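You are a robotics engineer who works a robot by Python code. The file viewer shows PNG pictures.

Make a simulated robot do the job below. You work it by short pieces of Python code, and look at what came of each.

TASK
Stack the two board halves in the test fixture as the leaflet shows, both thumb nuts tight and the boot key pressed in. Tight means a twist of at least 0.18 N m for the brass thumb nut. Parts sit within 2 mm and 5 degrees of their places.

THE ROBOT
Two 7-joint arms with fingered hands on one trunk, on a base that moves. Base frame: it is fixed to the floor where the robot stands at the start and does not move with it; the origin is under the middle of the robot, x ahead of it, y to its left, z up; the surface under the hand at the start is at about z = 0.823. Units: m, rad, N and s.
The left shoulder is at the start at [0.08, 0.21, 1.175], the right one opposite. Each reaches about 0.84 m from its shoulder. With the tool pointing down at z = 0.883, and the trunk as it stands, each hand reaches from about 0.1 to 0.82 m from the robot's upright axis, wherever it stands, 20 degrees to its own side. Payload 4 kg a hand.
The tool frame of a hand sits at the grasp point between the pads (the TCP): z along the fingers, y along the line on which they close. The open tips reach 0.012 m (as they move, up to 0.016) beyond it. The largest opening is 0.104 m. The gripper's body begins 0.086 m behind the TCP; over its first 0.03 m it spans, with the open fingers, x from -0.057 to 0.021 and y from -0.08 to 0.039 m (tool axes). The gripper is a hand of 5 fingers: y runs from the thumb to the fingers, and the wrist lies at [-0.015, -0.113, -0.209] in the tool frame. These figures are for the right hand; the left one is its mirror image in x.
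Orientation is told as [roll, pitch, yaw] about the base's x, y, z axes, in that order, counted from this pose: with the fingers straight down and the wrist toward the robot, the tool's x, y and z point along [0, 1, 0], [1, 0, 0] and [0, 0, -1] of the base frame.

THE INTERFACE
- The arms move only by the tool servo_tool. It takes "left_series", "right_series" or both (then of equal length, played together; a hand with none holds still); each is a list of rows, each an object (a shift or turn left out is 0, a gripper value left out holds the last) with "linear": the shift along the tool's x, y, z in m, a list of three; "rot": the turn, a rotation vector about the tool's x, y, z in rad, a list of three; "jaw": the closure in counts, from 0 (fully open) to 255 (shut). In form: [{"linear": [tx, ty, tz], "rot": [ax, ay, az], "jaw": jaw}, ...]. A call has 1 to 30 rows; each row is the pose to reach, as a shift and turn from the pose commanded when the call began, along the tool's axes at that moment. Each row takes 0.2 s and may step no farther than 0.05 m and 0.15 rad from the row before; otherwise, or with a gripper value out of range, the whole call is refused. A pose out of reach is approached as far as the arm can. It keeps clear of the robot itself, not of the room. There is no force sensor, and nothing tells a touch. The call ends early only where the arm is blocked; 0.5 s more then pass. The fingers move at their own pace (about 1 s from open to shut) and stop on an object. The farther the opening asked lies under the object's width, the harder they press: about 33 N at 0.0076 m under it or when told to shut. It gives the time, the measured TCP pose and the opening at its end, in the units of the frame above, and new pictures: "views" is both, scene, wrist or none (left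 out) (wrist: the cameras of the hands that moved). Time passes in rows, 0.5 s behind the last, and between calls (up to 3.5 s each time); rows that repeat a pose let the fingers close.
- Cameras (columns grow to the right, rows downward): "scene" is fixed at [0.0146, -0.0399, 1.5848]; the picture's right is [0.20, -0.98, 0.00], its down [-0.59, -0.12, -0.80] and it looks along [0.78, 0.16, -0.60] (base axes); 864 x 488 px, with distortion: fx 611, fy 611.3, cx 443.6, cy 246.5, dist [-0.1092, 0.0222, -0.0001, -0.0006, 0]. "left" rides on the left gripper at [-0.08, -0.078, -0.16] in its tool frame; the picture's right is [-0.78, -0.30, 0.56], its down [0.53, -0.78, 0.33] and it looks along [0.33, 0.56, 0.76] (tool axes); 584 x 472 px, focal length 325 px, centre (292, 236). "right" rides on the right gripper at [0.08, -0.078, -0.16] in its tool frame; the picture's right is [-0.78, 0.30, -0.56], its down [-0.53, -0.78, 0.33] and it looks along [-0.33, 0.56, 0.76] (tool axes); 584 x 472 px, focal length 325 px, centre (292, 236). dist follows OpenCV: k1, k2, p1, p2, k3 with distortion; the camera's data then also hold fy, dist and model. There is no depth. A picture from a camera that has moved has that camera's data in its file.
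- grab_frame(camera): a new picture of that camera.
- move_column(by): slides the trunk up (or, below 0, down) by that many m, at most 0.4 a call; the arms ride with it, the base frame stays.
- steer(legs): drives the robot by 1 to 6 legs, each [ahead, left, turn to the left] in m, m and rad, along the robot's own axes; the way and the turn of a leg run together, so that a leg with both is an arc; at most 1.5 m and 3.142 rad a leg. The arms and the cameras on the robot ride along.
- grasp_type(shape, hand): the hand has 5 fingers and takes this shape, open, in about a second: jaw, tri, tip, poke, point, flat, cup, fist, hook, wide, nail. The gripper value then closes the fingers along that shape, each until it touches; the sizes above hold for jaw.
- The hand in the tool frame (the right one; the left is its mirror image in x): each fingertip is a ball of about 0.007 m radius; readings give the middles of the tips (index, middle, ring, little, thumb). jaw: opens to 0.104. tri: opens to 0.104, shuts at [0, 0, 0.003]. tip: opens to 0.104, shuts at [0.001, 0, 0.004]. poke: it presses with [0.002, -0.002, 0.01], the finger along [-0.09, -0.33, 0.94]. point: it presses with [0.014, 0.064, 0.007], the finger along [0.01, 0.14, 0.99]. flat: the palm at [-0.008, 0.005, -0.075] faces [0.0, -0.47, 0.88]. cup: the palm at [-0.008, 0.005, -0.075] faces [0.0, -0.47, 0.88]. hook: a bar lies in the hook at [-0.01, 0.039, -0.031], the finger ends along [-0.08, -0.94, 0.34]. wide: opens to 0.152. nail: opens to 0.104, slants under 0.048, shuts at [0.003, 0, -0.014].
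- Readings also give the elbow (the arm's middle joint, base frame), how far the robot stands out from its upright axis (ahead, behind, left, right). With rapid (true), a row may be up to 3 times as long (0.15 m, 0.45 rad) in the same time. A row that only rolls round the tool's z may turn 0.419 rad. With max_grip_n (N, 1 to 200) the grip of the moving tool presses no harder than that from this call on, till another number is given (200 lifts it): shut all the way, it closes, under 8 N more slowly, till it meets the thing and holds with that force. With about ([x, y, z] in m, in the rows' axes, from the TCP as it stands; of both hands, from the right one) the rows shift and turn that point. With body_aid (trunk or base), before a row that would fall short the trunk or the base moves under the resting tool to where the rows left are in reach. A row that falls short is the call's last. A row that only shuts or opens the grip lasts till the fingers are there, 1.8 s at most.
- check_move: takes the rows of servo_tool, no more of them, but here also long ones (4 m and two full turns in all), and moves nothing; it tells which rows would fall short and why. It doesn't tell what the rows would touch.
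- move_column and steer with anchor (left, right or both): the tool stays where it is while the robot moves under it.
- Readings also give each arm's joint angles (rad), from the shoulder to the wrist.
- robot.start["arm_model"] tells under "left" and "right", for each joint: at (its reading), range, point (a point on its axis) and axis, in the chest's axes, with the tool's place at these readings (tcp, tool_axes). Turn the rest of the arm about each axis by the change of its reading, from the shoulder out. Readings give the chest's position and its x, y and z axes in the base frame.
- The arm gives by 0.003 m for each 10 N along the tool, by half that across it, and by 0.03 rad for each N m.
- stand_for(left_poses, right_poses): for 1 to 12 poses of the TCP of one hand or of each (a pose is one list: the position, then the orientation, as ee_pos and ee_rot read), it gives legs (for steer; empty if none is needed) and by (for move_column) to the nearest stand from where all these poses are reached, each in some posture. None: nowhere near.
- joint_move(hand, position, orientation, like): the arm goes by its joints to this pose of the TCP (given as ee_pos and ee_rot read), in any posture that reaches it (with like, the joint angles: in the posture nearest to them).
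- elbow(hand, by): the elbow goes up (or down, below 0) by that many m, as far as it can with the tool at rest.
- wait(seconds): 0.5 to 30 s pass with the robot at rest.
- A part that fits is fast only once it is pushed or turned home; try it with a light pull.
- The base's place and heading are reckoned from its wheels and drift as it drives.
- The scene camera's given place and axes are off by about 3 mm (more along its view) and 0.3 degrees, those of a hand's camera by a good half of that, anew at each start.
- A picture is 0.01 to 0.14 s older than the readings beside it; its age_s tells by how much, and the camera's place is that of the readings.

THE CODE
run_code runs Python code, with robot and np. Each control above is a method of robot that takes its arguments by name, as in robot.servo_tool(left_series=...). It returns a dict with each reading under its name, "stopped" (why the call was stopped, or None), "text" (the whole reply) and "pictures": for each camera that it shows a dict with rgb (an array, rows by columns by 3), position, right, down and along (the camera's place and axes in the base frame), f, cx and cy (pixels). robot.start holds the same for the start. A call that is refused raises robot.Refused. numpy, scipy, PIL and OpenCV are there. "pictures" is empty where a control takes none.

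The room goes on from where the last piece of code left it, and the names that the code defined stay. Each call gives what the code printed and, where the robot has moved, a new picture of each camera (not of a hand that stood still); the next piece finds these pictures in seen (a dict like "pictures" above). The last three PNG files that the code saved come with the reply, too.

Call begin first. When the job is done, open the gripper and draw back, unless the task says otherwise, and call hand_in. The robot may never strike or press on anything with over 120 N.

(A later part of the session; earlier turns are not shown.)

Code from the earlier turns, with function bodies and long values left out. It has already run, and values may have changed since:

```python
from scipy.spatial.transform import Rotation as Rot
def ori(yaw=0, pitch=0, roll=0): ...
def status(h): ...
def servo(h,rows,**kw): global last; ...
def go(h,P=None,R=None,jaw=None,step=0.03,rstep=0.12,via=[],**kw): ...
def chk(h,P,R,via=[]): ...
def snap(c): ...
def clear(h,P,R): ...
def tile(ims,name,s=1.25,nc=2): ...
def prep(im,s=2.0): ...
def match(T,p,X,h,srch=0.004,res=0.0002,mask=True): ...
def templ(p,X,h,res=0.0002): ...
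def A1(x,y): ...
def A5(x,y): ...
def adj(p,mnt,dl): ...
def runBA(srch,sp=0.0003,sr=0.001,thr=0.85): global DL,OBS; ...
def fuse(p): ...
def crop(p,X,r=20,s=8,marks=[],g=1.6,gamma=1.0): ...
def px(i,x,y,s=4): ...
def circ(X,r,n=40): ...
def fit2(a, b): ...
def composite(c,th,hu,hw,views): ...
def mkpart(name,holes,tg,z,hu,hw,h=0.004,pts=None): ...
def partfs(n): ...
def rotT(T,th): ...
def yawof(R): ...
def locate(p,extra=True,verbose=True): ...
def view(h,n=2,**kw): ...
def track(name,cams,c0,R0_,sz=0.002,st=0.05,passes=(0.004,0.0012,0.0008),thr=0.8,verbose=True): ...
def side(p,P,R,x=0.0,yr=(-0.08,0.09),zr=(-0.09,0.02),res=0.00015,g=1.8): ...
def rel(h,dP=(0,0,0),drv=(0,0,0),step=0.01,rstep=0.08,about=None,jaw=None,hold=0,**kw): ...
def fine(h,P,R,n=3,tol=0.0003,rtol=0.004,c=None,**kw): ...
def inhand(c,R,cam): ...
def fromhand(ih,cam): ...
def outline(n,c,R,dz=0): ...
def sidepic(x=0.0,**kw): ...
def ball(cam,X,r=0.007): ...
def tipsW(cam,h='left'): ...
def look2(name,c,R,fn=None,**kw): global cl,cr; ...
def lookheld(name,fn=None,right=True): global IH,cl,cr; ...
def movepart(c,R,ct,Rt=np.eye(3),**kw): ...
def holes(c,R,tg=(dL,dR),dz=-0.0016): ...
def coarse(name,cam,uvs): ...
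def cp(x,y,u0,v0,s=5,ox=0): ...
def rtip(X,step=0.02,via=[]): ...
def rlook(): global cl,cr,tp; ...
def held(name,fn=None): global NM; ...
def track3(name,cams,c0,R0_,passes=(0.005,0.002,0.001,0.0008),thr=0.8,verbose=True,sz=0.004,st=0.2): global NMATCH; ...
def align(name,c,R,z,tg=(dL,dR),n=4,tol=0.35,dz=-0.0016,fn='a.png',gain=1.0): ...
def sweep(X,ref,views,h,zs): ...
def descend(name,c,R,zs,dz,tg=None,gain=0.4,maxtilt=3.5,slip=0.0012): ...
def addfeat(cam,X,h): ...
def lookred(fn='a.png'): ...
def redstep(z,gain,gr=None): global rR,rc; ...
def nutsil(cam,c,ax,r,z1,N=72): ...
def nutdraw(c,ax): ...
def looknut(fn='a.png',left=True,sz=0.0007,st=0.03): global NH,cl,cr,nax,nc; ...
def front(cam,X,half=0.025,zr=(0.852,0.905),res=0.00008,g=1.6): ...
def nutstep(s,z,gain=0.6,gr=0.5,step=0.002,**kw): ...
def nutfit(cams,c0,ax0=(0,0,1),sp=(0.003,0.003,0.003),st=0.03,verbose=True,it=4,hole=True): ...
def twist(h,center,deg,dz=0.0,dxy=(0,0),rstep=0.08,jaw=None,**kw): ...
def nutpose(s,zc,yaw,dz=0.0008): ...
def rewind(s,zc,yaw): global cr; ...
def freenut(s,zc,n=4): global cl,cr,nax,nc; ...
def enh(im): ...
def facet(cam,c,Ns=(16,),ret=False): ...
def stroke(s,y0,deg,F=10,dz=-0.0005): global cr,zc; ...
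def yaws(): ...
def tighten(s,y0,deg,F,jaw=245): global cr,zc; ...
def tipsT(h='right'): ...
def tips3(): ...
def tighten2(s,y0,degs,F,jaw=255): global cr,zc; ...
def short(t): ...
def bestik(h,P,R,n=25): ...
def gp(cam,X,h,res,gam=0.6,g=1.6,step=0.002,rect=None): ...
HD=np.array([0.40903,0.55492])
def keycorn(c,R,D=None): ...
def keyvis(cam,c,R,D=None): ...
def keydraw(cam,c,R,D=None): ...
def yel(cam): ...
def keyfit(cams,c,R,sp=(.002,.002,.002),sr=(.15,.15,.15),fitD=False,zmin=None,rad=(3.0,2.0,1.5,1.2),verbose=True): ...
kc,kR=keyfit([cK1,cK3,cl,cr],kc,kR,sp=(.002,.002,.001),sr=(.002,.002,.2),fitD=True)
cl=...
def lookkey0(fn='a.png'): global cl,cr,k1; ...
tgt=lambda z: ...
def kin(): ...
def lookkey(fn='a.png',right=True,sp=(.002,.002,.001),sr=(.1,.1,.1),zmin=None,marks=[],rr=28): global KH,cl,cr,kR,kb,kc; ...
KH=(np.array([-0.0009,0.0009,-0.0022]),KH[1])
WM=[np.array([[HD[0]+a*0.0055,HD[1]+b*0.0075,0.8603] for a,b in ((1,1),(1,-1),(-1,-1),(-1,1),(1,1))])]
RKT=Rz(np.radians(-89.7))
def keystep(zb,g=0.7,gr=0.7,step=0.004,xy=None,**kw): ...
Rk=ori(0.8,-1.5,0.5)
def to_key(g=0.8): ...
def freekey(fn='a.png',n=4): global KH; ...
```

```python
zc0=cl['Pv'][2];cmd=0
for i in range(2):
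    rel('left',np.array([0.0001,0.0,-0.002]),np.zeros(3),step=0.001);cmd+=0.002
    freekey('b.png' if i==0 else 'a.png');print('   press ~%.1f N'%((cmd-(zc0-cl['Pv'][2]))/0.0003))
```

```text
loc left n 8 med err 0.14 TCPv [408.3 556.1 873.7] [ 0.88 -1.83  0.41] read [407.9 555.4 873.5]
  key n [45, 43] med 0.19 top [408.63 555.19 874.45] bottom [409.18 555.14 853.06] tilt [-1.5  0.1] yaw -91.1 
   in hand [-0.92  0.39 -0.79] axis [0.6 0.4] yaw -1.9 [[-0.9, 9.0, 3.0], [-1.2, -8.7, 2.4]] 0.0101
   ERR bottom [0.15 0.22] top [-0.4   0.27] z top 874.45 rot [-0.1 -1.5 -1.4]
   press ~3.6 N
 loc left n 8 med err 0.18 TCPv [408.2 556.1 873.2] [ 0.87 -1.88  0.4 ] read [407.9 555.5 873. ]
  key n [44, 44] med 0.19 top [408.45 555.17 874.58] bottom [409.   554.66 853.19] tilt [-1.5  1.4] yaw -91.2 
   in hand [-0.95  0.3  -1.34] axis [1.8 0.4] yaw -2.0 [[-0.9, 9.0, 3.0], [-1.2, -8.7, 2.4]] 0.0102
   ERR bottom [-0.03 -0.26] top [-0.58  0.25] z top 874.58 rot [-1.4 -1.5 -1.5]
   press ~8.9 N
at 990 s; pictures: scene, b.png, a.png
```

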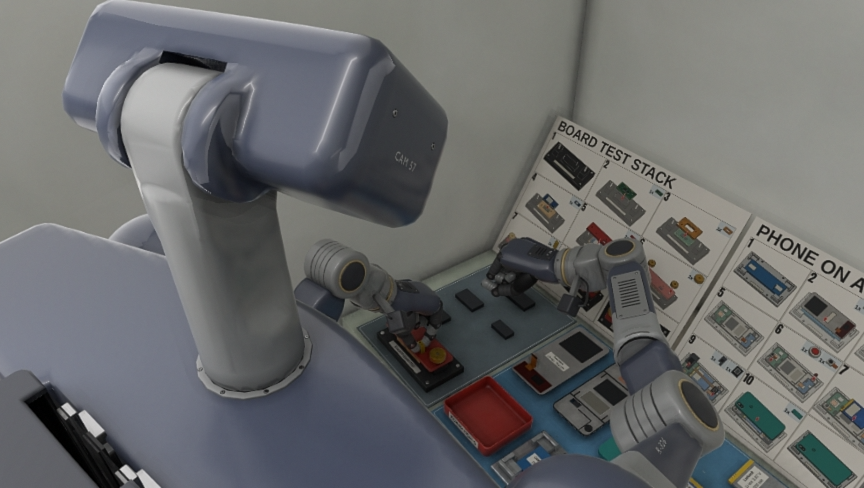

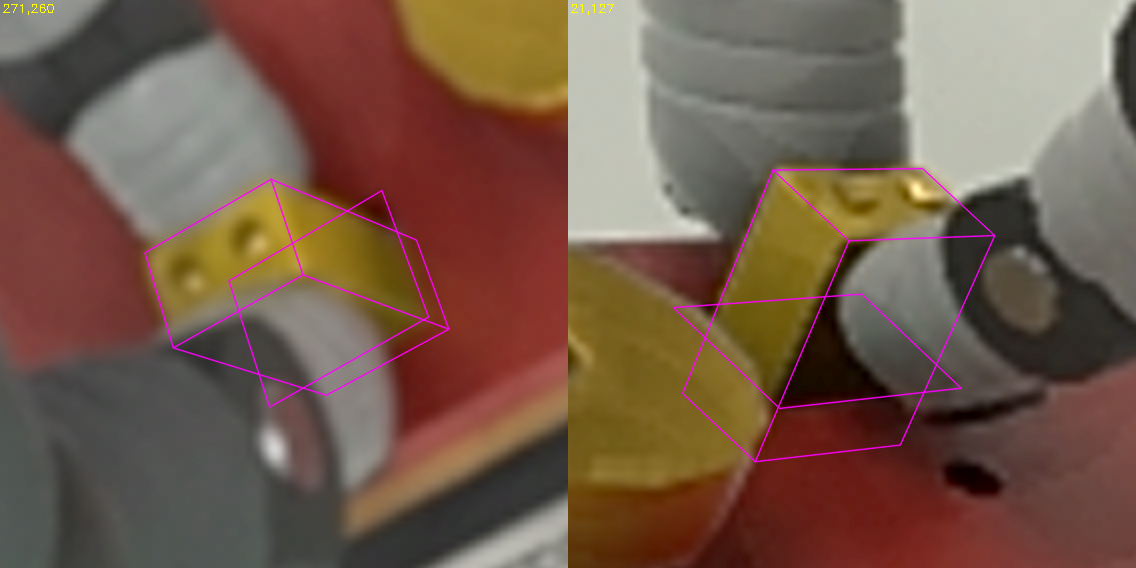

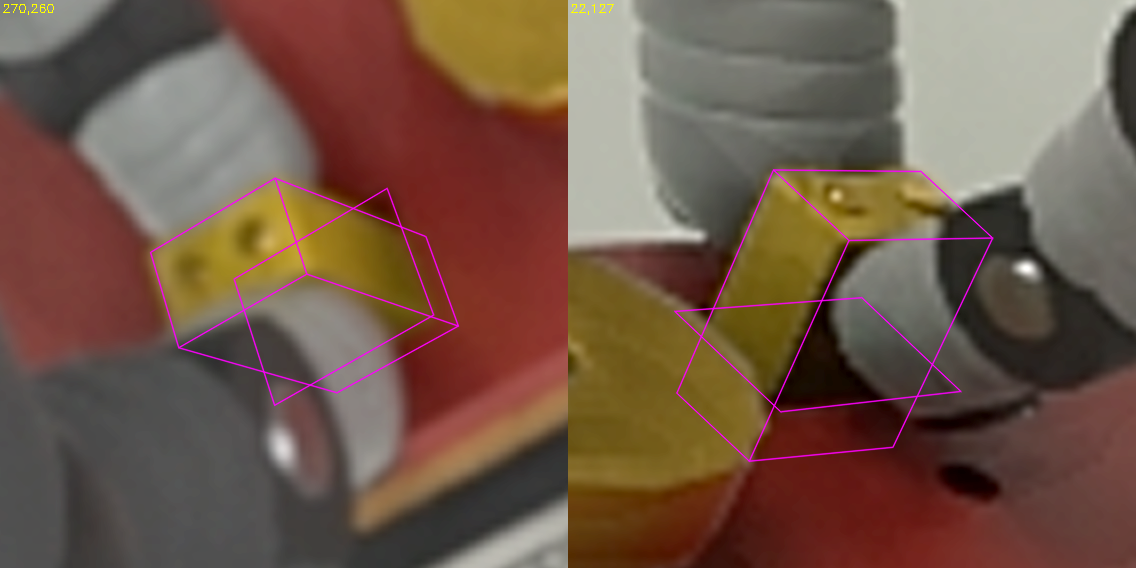

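```python
rel('left',np.array([0.0004,0.0,-0.002]),np.zeros(3),step=0.001);cmd+=0.002
freekey('b.png');print('   press ~%.1f N'%((cmd-(zc0-cl['Pv'][2]))/0.0003))
F=(cmd-(zc0-cl['Pv'][2]))
rel('left',np.array([0,0.0,F-0.0003]),np.zeros(3),step=0.001);cmd-=F-0.0003
freekey('a.png');print('   press ~%.1f N'%((cmd-(zc0-cl['Pv'][2]))/0.0003))
```

```text
loc left n 8 med err 0.17 TCPv [408.4 556.4 872.1] [ 0.89 -1.85  0.45] read [408.5 556.  871.6]
  key n [47, 48] med 0.13 top [408.61 555.11 874.54] bottom [408.91 555.15 853.14] tilt [-0.8 -0.1] yaw -90.1 
   in hand [-1.31  0.23 -2.48] axis [0.4 1. ] yaw -1.0 [[-0.9, 9.0, 3.0], [-1.2, -8.7, 2.4]] 0.0102
   ERR bottom [-0.12  0.23] top [-0.42  0.19] z top 874.54 rot [ 0.1 -0.8 -0.4]
   press ~11.7 N
 loc left n 8 med err 0.20 TCPv [408.  556.4 873.2] [ 0.85 -1.79  0.39] read [407.8 555.5 871.9]
  key n [45, 46] med 0.20 top [408.31 555.17 874.78] bottom [408.83 555.23 853.38] tilt [-1.4 -0.2] yaw -90.0 
   in hand [-1.23  0.37 -1.59] axis [0.3 0.4] yaw -0.8 [[-0.9, 9.0, 3.0], [-1.2, -8.7, 2.4]] 0.0101
   ERR bottom [-0.2   0.31] top [-0.72  0.25] z top 874.78 rot [ 0.2 -1.4 -0.3]
   press ~4.7 N
at 992 s; pictures: scene, b.png, a.png
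```

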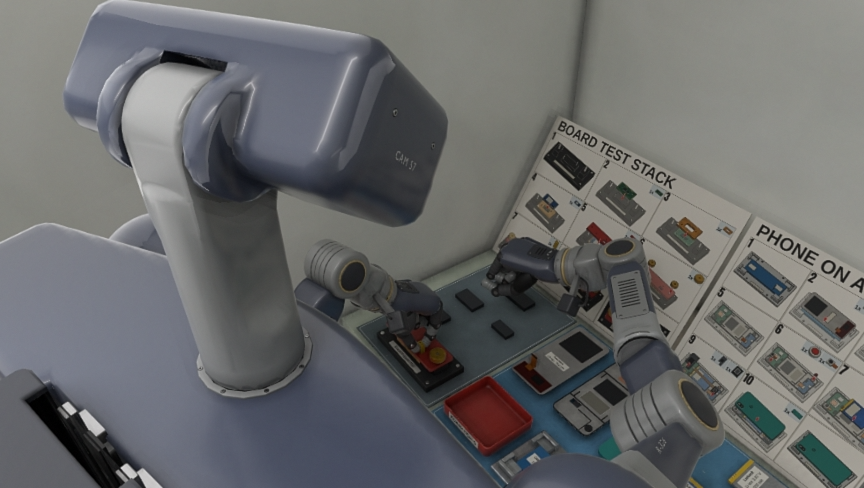

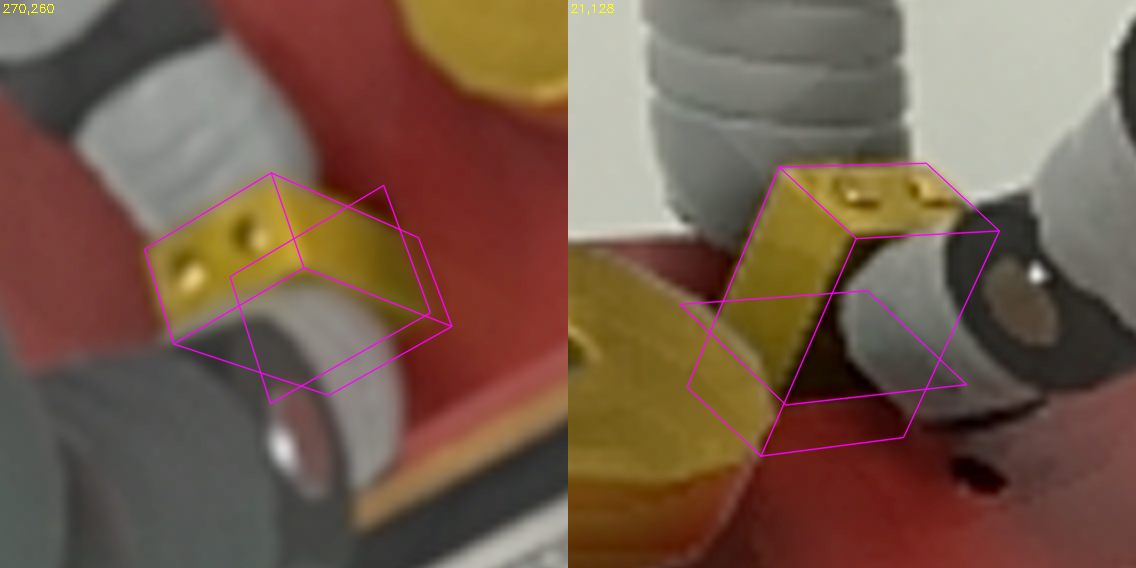

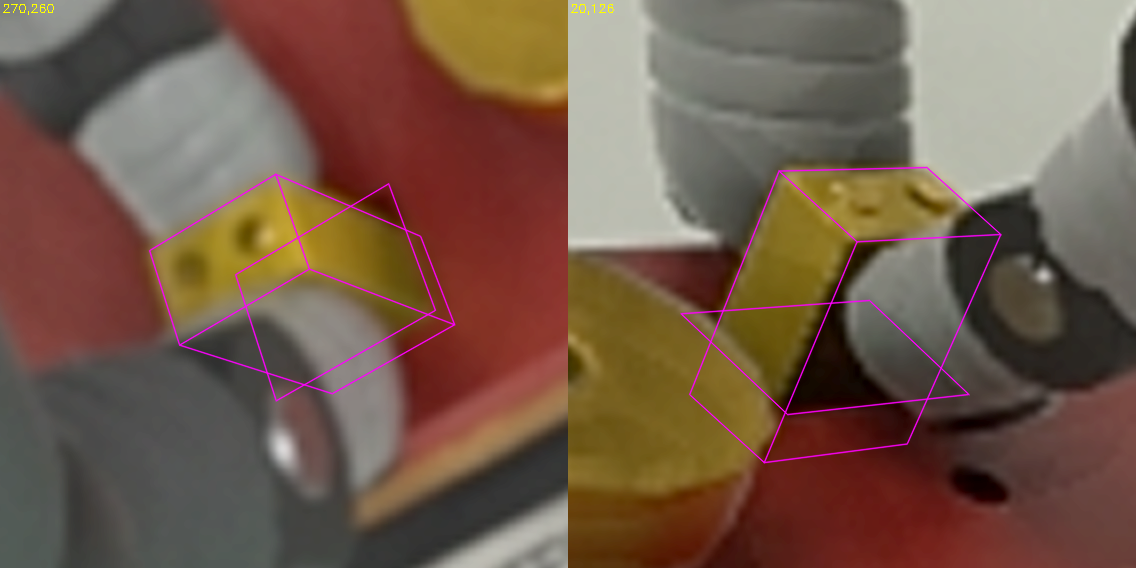

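```python
rel('left',np.array([0.0004,0.0,0.001]),np.zeros(3),step=0.001)
servo('left',[{'jaw':205}]*3)
freekey('b.png')
rel('left',np.array([0,0.0,0.03]),np.zeros(3),step=0.008)
freekey('a.png'); KFREE=(kc.copy(),kR.copy())
```

```text
loc left n 6 med err 0.14 TCPv [408.4 556.7 872.6] [ 0.91 -1.7   0.42] read [408.2 555.6 871.4]
  key n [67, 69] med 0.17 top [408.62 555.02 874.92] bottom [408.72 555.28 853.52] tilt [-0.3 -0.7] yaw -91.7 
   in hand [-1.66  0.22 -2.31] axis [-0.3  1.4] yaw -2.6 [[-0.3, 17.1, 3.7], [-0.6, -17.9, 2.6]] 0.0176
   ERR bottom [-0.31  0.36] top [-0.41  0.1 ] z top 874.92 rot [ 0.7 -0.2 -2. ]
 loc left n 9 med err 0.17 TCPv [409.7 555.5 903.9] [ 0.9  -1.7   0.46] read [409.6 555.1 903. ]
  key n [59, 90] med 0.19 top [408.75 555.01 874.91] bottom [408.7  554.98 853.51] tilt [0.1 0.1] yaw -90.3 
   in hand [-0.68 -1.8  28.95] axis [0.5 1.8] yaw -1.2 [[-0.3, 17.1, 3.7], [-0.6, -17.9, 2.6]] 0.0176
   ERR bottom [-0.33  0.06] top [-0.28  0.09] z top 874.91 rot [-0.1  0.1 -0.6]
at 996 s; pictures: scene, left, b.png, a.png
```

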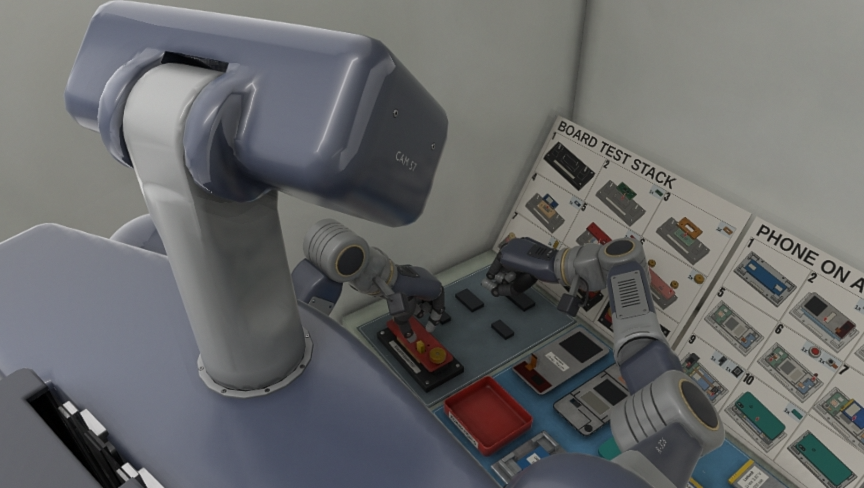

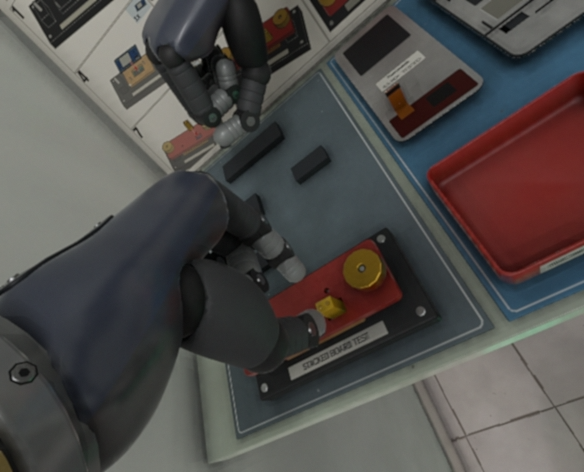

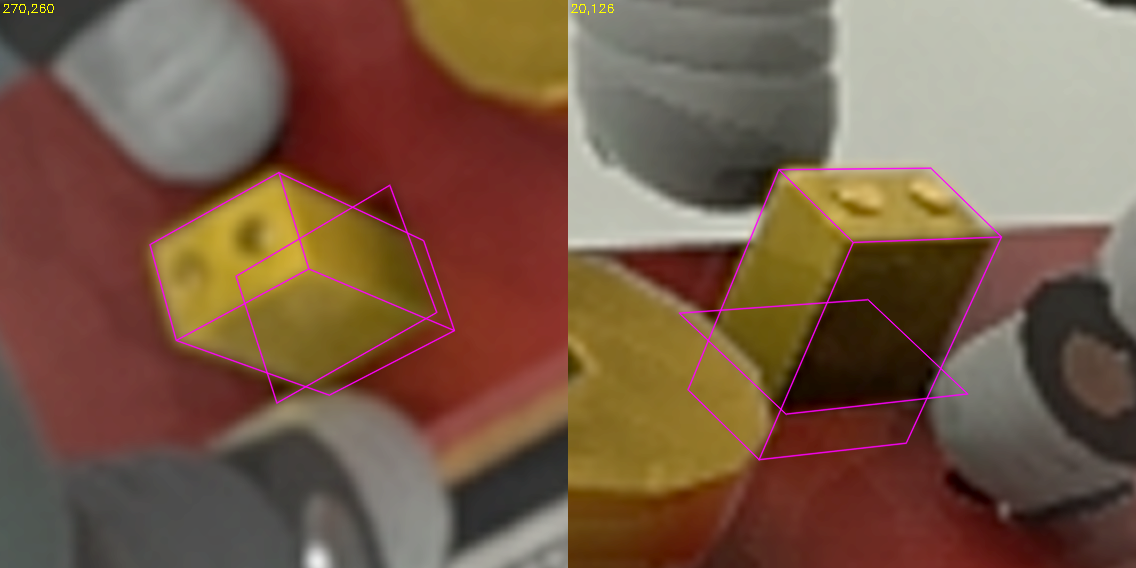

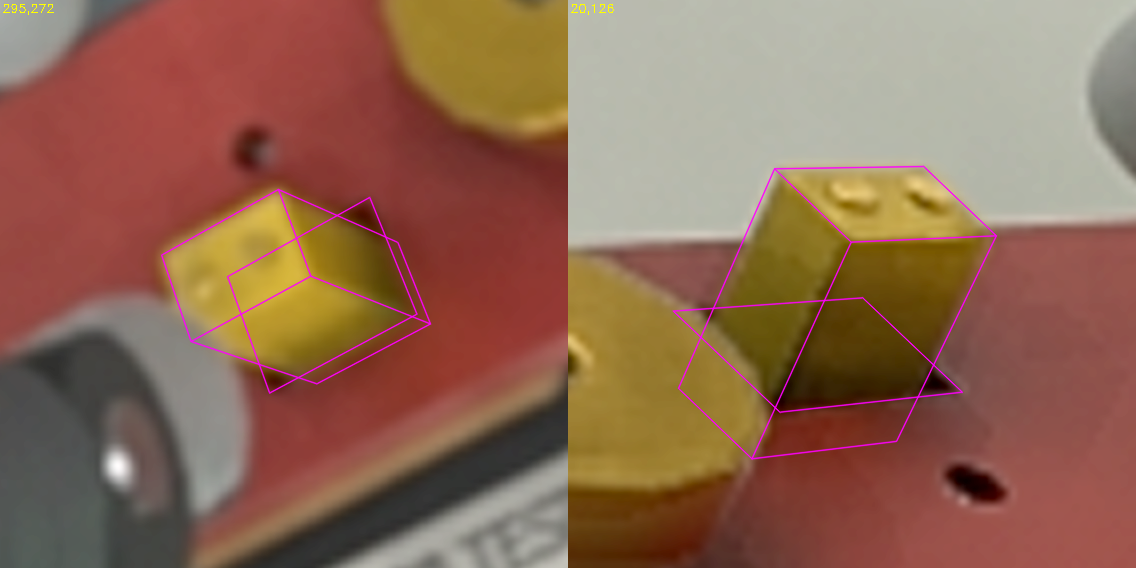

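```python
rel('left',np.array([0,0.0,0.015]),np.zeros(3),step=0.008)
last=robot.grasp_type(shape='poke',hand='left'); print(np.round(np.array(last['left_fingertips'])*1000,1),last['left_finger_gap'])
cl=view('left',n=4); cr=view('right',n=4)
tp=tipsW(cl)[0]/1000
tile([crop(cl,tp,45,6,[ball(cl,tp)],gamma=.8),crop(cr,tp,45,6,[ball(cr,tp)],gamma=.8)],'a.png',1,2); print(tp); status('left')
```

```text
[[ -0.9   5.    4.2]
 [  8.9  -4.3 -44.7]
 [ 25.1  -7.7 -49.5]
 [ 37.9  -9.1 -57.4]
 [-12.8   1.1 -37.5]] 0.0
 loc left n 8 med err 0.10 TCPv [410.  555.5 917.6] [ 0.89 -1.66  0.37] read [410.8 556.7 917.8]
 loc right n 7 med err 0.22 TCPv [565.9 563.6 904.1] [111.79 -29.94   0.22] read [564.9 562.8 903.8]
[0.4151 0.5547 0.9136]
left P [0.4108 0.5567 0.9178] ypr [ 0.98 -1.72  0.4 ] gap 0.0 elbow [0.099 0.558 0.892] q [ 0.87  0.38 -0.81  2.17  0.44 -1.72 -0.06] t 997.9 stopped None
at 998 s; pictures: scene, left, a.png
```

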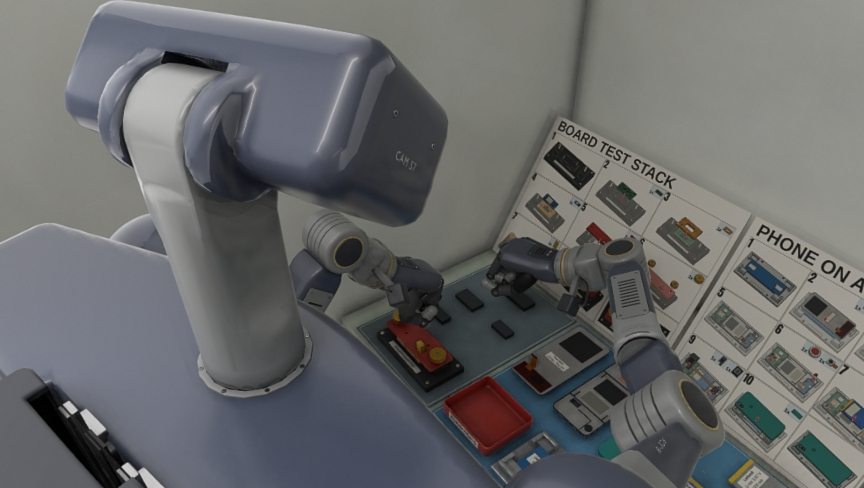

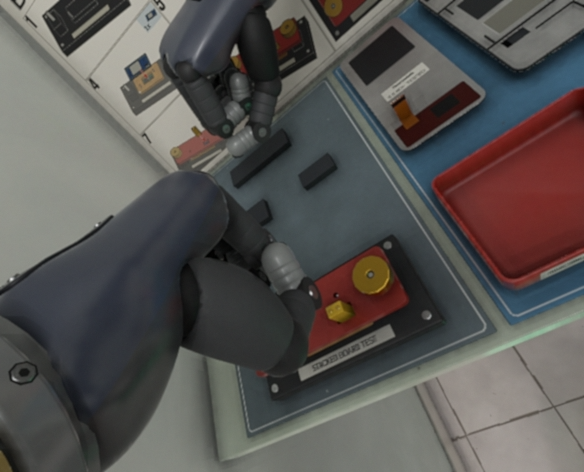

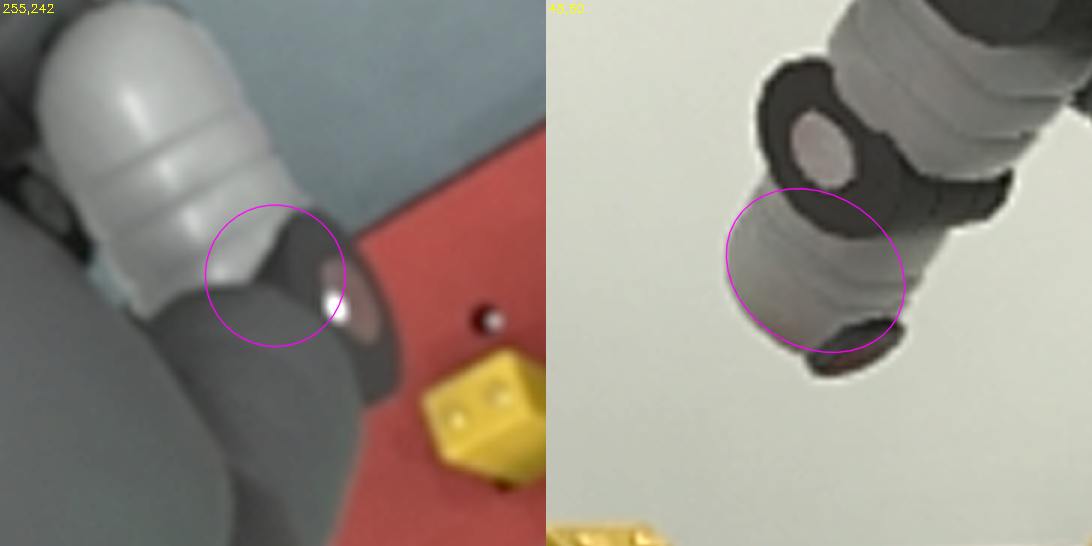

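```python
last=robot.grasp_type(shape='point',hand='left'); print(np.round(np.array(last['left_fingertips'])*1000,1),last['left_finger_gap'])
TIPL=np.array([-0.0144,0.0637,0.0002]); Rq=ori(0,4,0)
kc,kR=KFREE[0].copy(),KFREE[1].copy()
Pq=kc+[0,0,0.0067+0.015]-Rq@TIPL; print(Pq,clear('left',Pq,Rq),short(chk('left',Pq,Rq)))
go('left',Pq,Rq,via=[(Pq+[0,0,0.02],Rq)],step=0.015); status('left')
cl=view('left',n=4); cr=view('right',n=4)
tp=cl['Pv']+cl['Rv']@TIPL
tile([crop(cl,tp-[0,0,0.008],45,6,[ball(cl,tp,0.0067)]+keydraw(cl,kc,kR),gamma=.8),crop(cr,tp-[0,0,0.008],45,6,[ball(cr,tp,0.0067)]+keydraw(cr,kc,kR),gamma=.8)],'a.png',1,2); print(tp,np.round(np.array(last['left_fingertips'])*1000,1))
```

```text
[[-14.1  64.3  -0.9]
 [ 10.3  -7.  -55.4]
 [ 25.  -11.4 -57.5]
 [ 38.  -11.2 -60.4]
 [-17.9  32.4 -28.3]] 0.0
[0.3452 0.5694 0.9013] {'leaf': 0.291, 'wall': 0.098, 'table': 0.06} OK
left P [0.3441 0.57   0.8999] ypr [0.06 3.84 0.17] gap 0.0 elbow [0.072 0.518 0.879] q [ 1.03  0.22 -0.78  2.27  0.45 -1.87 -0.27] t 1001.4 stopped None
 loc left n 5 med err 0.20 TCPv [344.8 568.9 900.4] [0.04 3.92 0.15] read [344.1 570.  899.9]
 loc right n 7 med err 0.19 TCPv [565.9 563.6 904. ] [111.75 -29.93   0.21] read [565.  562.8 903.8]
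[0.4083 0.5545 0.8959] [[-13.8  62.   -0.3]
 [  9.5  -6.4 -56.6]
 [ 25.2 -10.  -62.2]
 [ 36.7  -8.3 -66.5]
 [-17.5  31.1 -26.9]]
at 1001 s; pictures: scene, left, a.png
```

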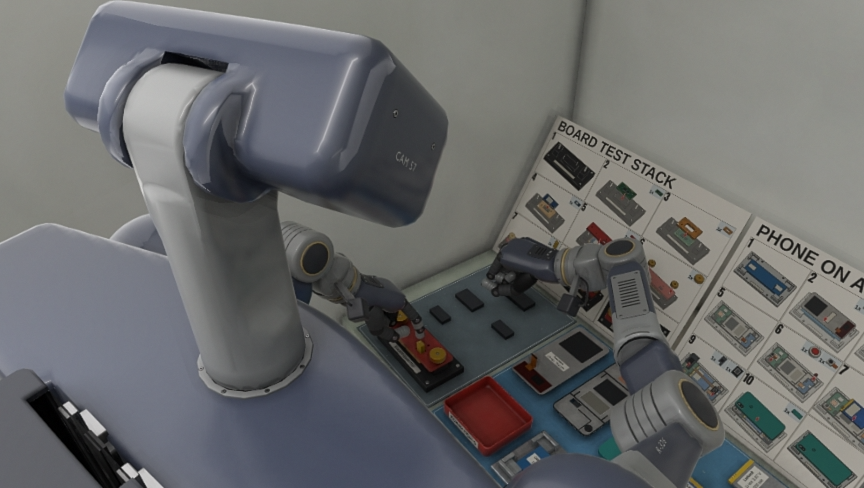

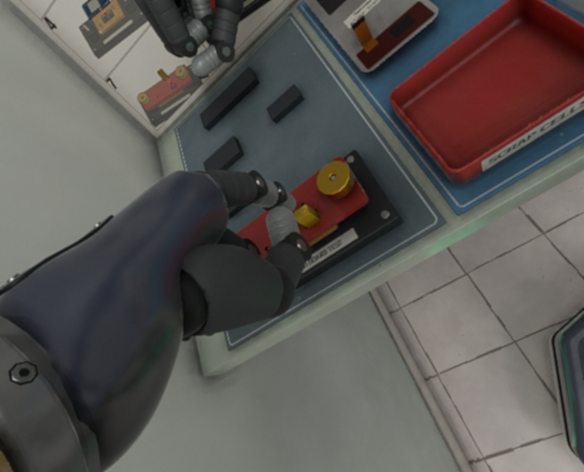

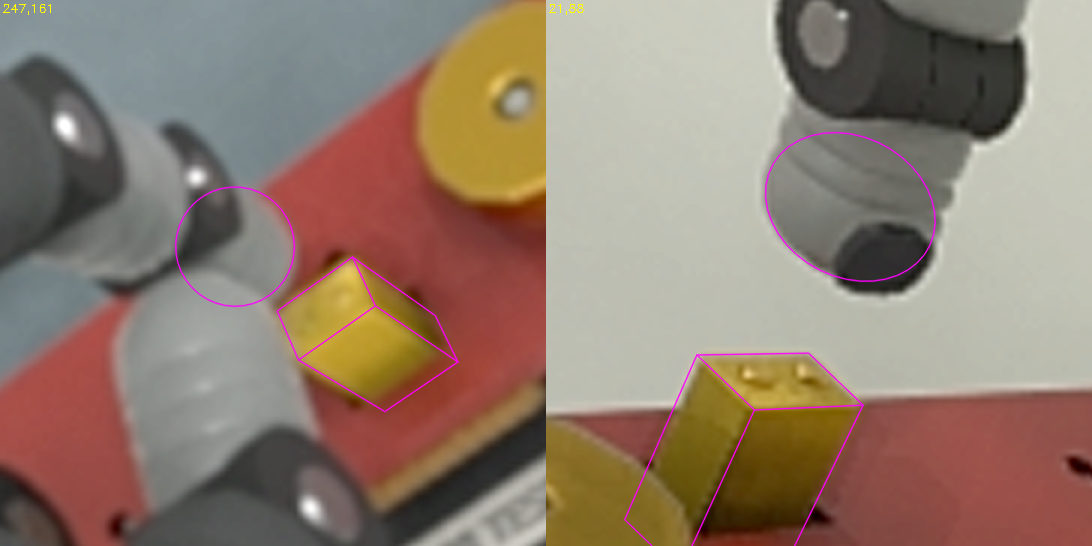

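```python
Rq=ori(0,1,0)
def plook(fn='a.png'):
    global cl,cr,tp,kc,kR
    cl=view('left',n=4,verbose=False); cr=view('right',n=4,verbose=False);tp=cl['Pv']+cl['Rv']@TIPL
    kc,kR=keyfit([cl,cr],kc,kR,sp=(.001,.001,.002),sr=(.05,.05,.05),zmin=0.8608)
    print('   tip-key',np.round((tp-kc)*1000,2),'tip z %.2f'%(tp[2]*1000),np.round(np.array(last['left_fingertips'])[0]*1000,1),last['stopped'])
    ims=[crop(cl,kc,35,8,[ball(cl,tp,0.0067)]+keydraw(cl,kc,kR),gamma=.8),crop(cr,kc,35,8,[ball(cr,tp,0.0067)]+keydraw(cr,kc,kR),gamma=.8)]
    if fn: tile(ims,fn,1,2)
    return ims
aim=KFREE[0][:2]+[-0.0002,0]
rel('left',np.r_[aim-tp[:2],0.888-tp[2]],Rot.from_matrix(Rq@cl['Rv'].T).as_rotvec(),about=tp,step=0.004); plook()
rel('left',np.r_[(aim-tp[:2])*0.8,0.8835-tp[2]],np.zeros(3),step=0.003); plook()
```

```text
key n [50, 86] med 0.28 top [408.63 554.97 874.79] bottom [408.53 555.17 853.39] tilt [ 0.3 -0.5] yaw -89.5 
   tip-key [-0.99  0.03 13.92] tip z 888.71 [-13.8  62.   -0.3] None
  key n [37, 70] med 0.29 top [408.64 555.   874.66] bottom [408.88 555.   853.27] tilt [-0.7  0. ] yaw -89.8 
   tip-key [-0.51  0.31  8.03] tip z 882.70 [-13.8  62.   -0.3] None
at 1003 s; pictures: scene, left, a.png
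```

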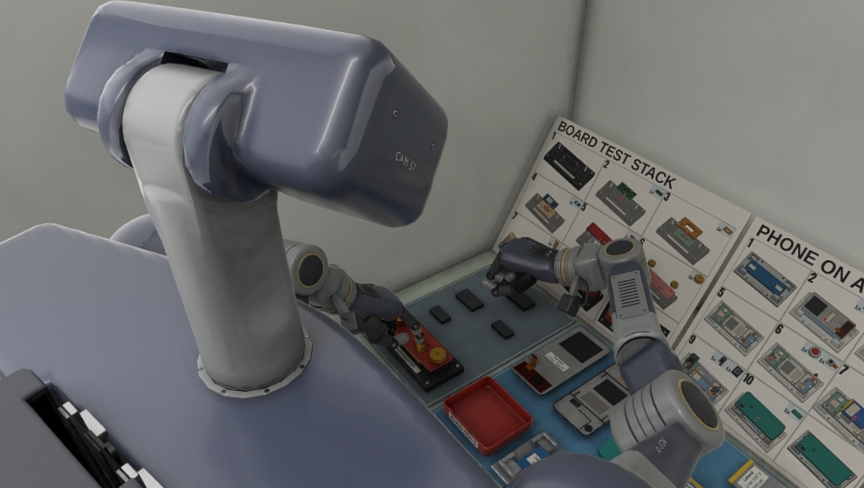

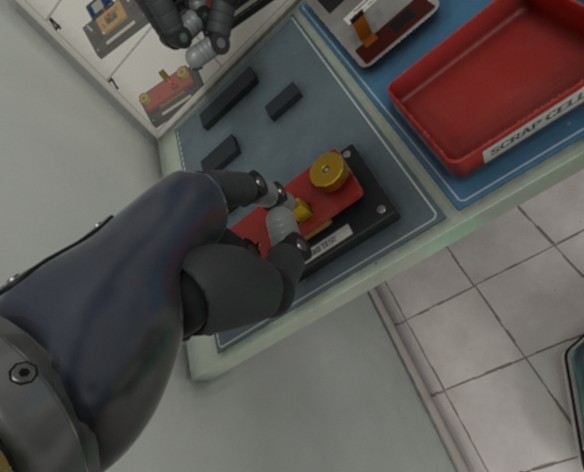

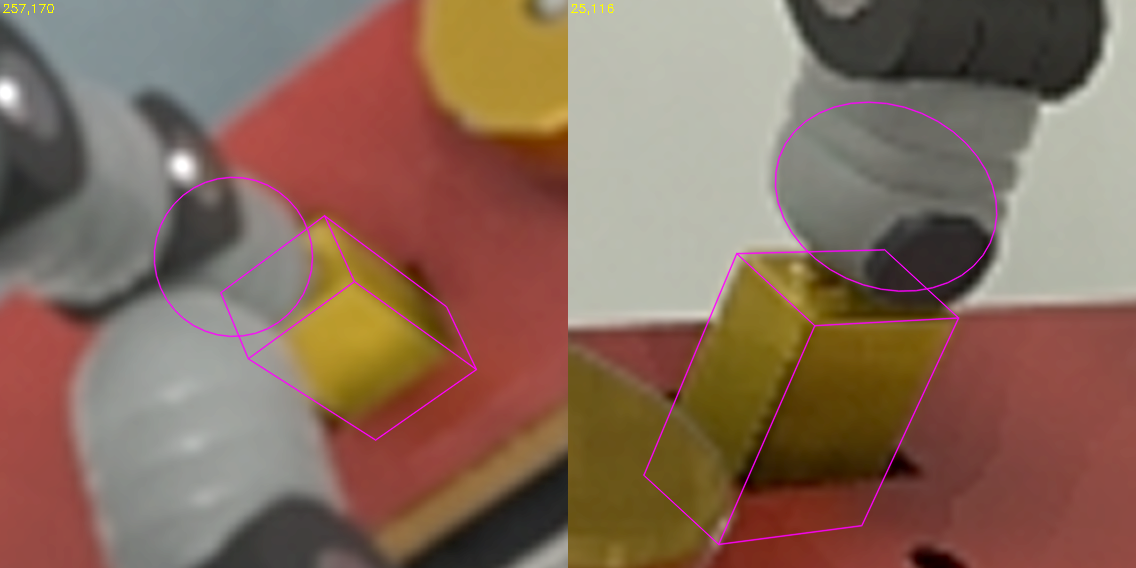

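```python
zt=tp[2];cmd=0;IM=[]
for d in (0.004,0.003):
    rel('left',np.array([0.0002,0,-d]),np.zeros(3),step=0.0015);cmd+=d
    IM+=plook(None);print('   press ~%.1f N'%((cmd-(zt-tp[2]))/0.0003))
tile(IM,'a.png',1,2)
```

```text
key n [35, 60] med 0.20 top [408.56 555.2  874.44] bottom [408.64 555.22 853.04] tilt [-0.2 -0. ] yaw -89.0 
   tip-key [-1.02  1.61  5.76] tip z 880.20 [-14.   63.    0.2] None
   press ~5.0 N
  key n [29, 43] med 0.17 top [408.52 555.48 874.5 ] bottom [409.06 554.63 853.12] tilt [-1.5  2.3] yaw -85.9 
   tip-key [-0.08  0.02  4.6 ] tip z 879.10 [-12.7  63.1  -0.1] None
   press ~11.3 N
at 1005 s; pictures: scene, left, a.png
```

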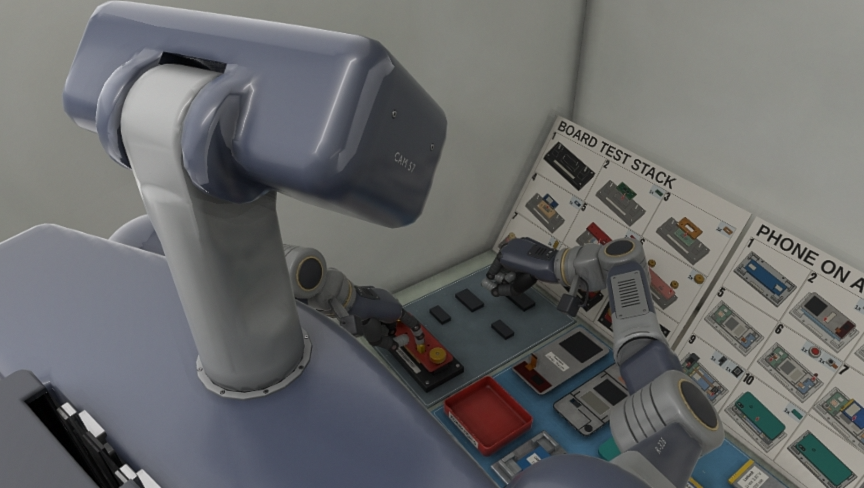

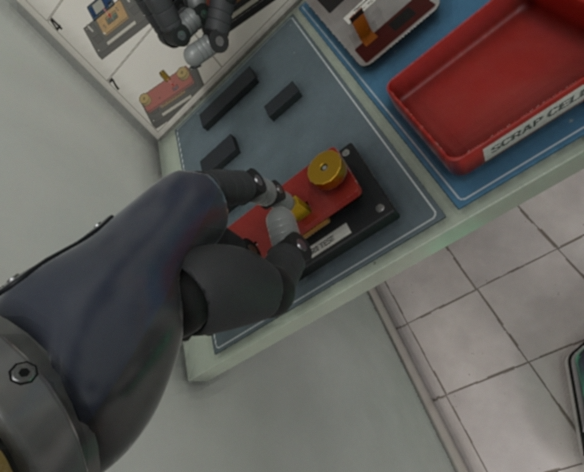

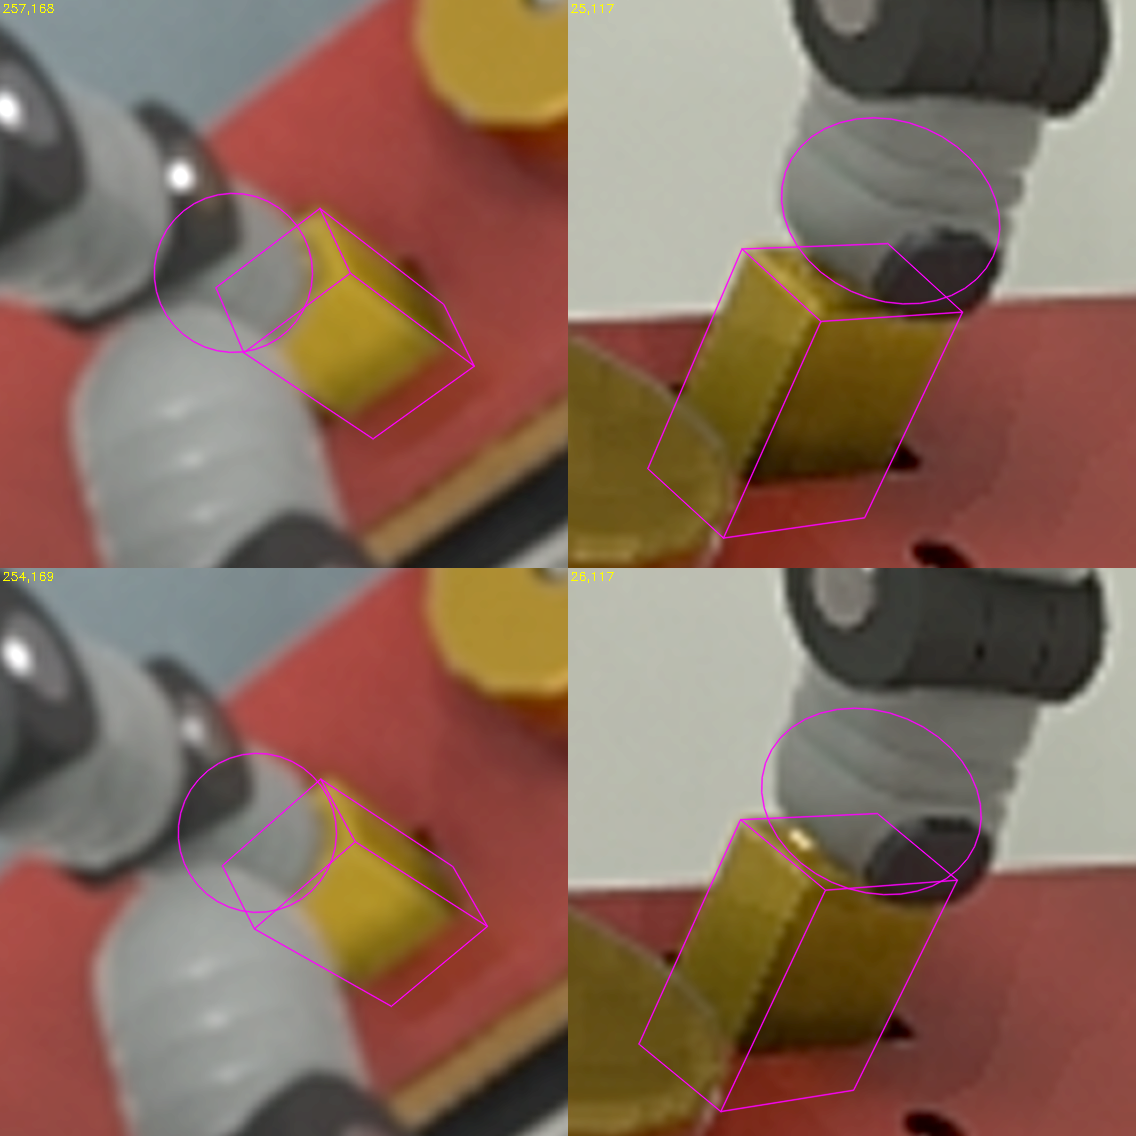

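```python
IM=[]
for d in (0.0025,0.0025):
    rel('left',np.array([0,0,-d]),np.zeros(3),step=0.0015);cmd+=d
    kc,kR=KFREE[0].copy(),KFREE[1].copy()
    IM+=plook(None);print('   press ~%.1f N'%((cmd-(zt-tp[2]))/0.0003))
    if last['stopped']: break
tile(IM,'a.png',1,2)
```

```text
key n [35, 43] med 0.14 top [408.83 555.07 874.38] bottom [408.73 555.1  852.98] tilt [ 0.3 -0.1] yaw -86.2 
   tip-key [-0.61  0.74  4.23] tip z 878.61 [-13.5  63.   -1.6] None
   press ~18.0 N
  key n [28, 48] med 0.26 top [409.09 554.75 874.59] bottom [408.85 555.06 853.19] tilt [ 0.6 -0.8] yaw -88.9 
   tip-key [-1.07  0.41  4.  ] tip z 878.59 [-13.7  64.2  -1.1] None
   press ~26.3 N
at 1007 s; pictures: scene, left, a.png
```

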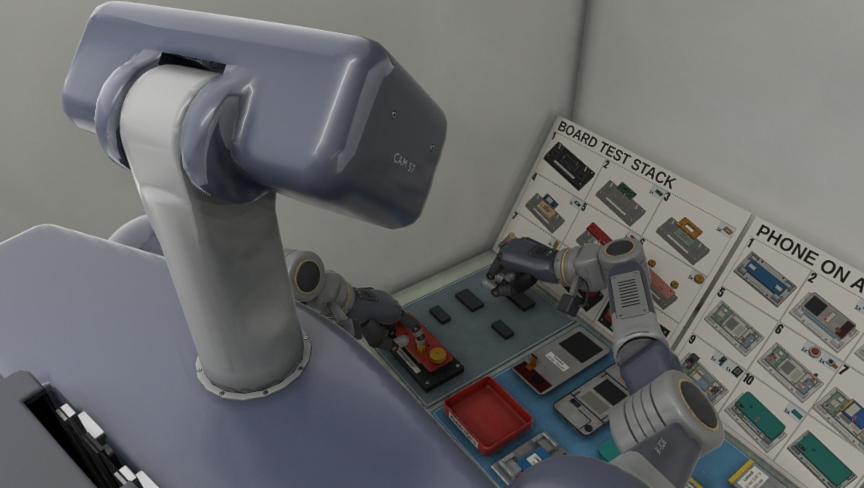

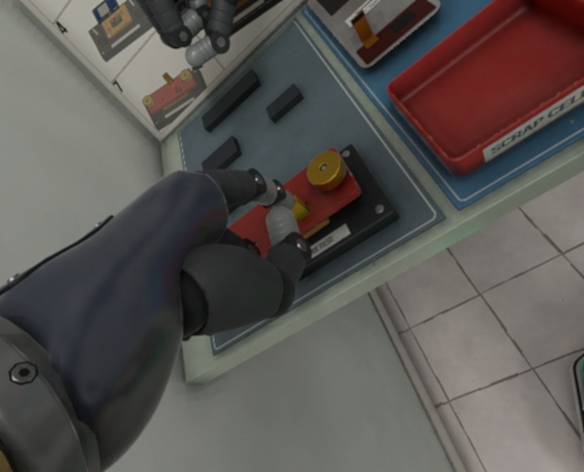

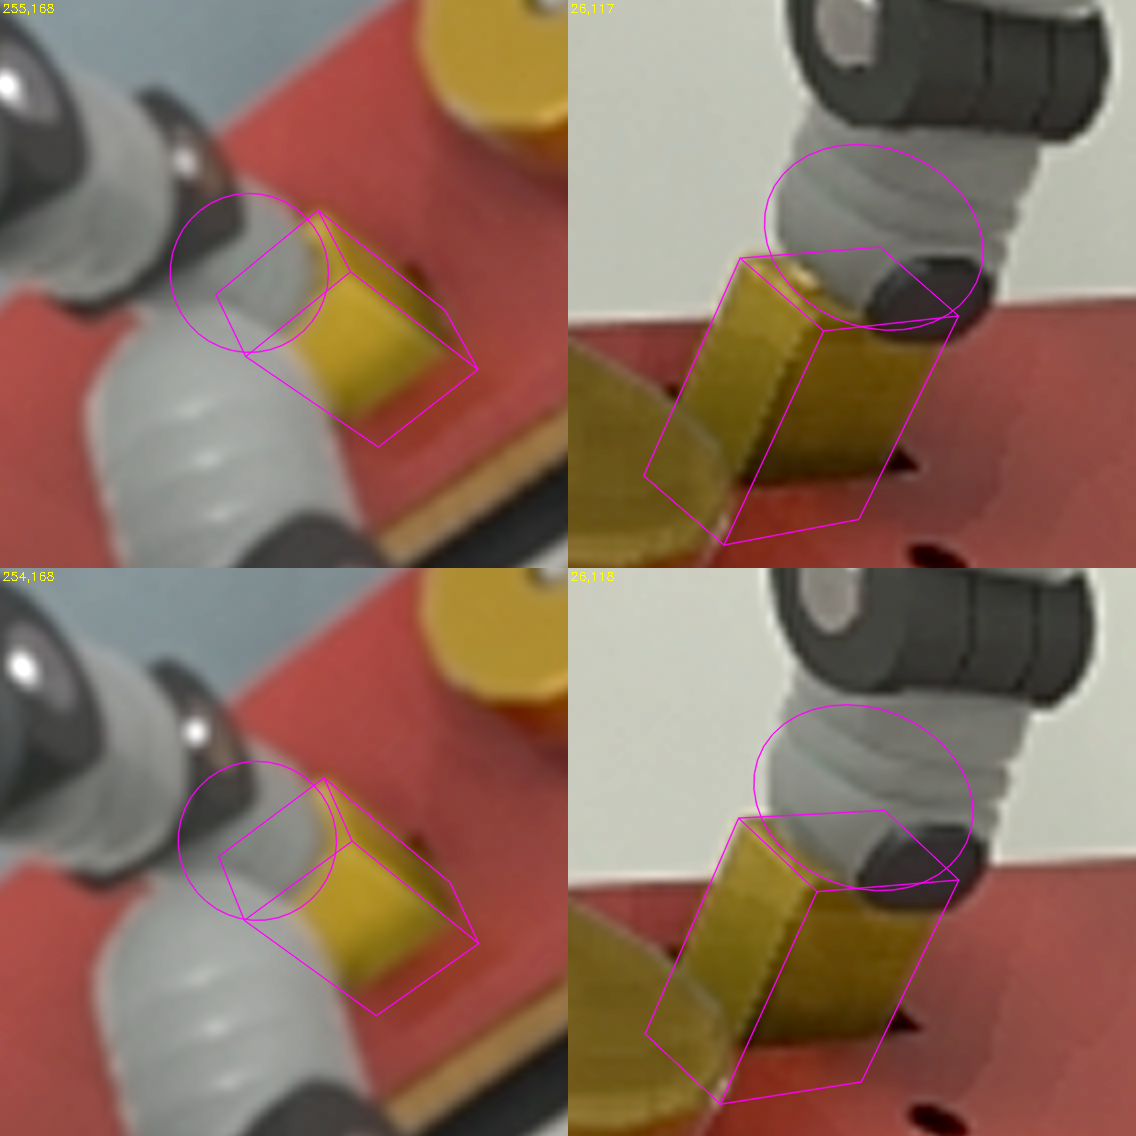

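```python
rel('left',np.array([0,0,0.013]),np.zeros(3),step=0.003)
rel('left',np.array([0,0,0.025]),np.zeros(3),step=0.01)
Rk=ori(0.8,-1.5,0.5)
go('left',np.r_[KFREE[0][:2]+[-0.0005,0.0007],0.915],Rk,step=0.02)
last=robot.grasp_type(shape='tip',hand='left')
servo('left',[{'jaw':210}]*3,max_grip_n=8)
kc,kR=KFREE[0].copy(),KFREE[1].copy()
freekey(); KF2=(kc.copy(),kR.copy()); status('left')
```

```text
loc left n 9 med err 0.16 TCPv [408.  556.  914.3] [ 0.5  -1.49  0.32] read [407.  555.9 914.6]
  key n [68, 89] med 0.20 top [408.49 555.18 874.81] bottom [408.57 554.97 853.42] tilt [-0.2  0.5] yaw -88.9 
   in hand [-1.05 -0.52 39.51] axis [0.9 1.3] yaw 0.6 [[0.3, 14.9, 3.7], [0.9, -16.7, 2.9]] 0.0162
   ERR bottom [-0.46  0.05] top [-0.54  0.26] z top 874.81 rot [-0.5 -0.2  0.8]
left P [0.407  0.5559 0.9146] ypr [ 0.52 -1.55  0.34] gap 0.0162 elbow [0.093 0.557 0.887] q [ 0.9   0.37 -0.83  2.17  0.45 -1.72 -0.07] t 1016.0 stopped None
at 1016 s; pictures: scene, left, a.png
```

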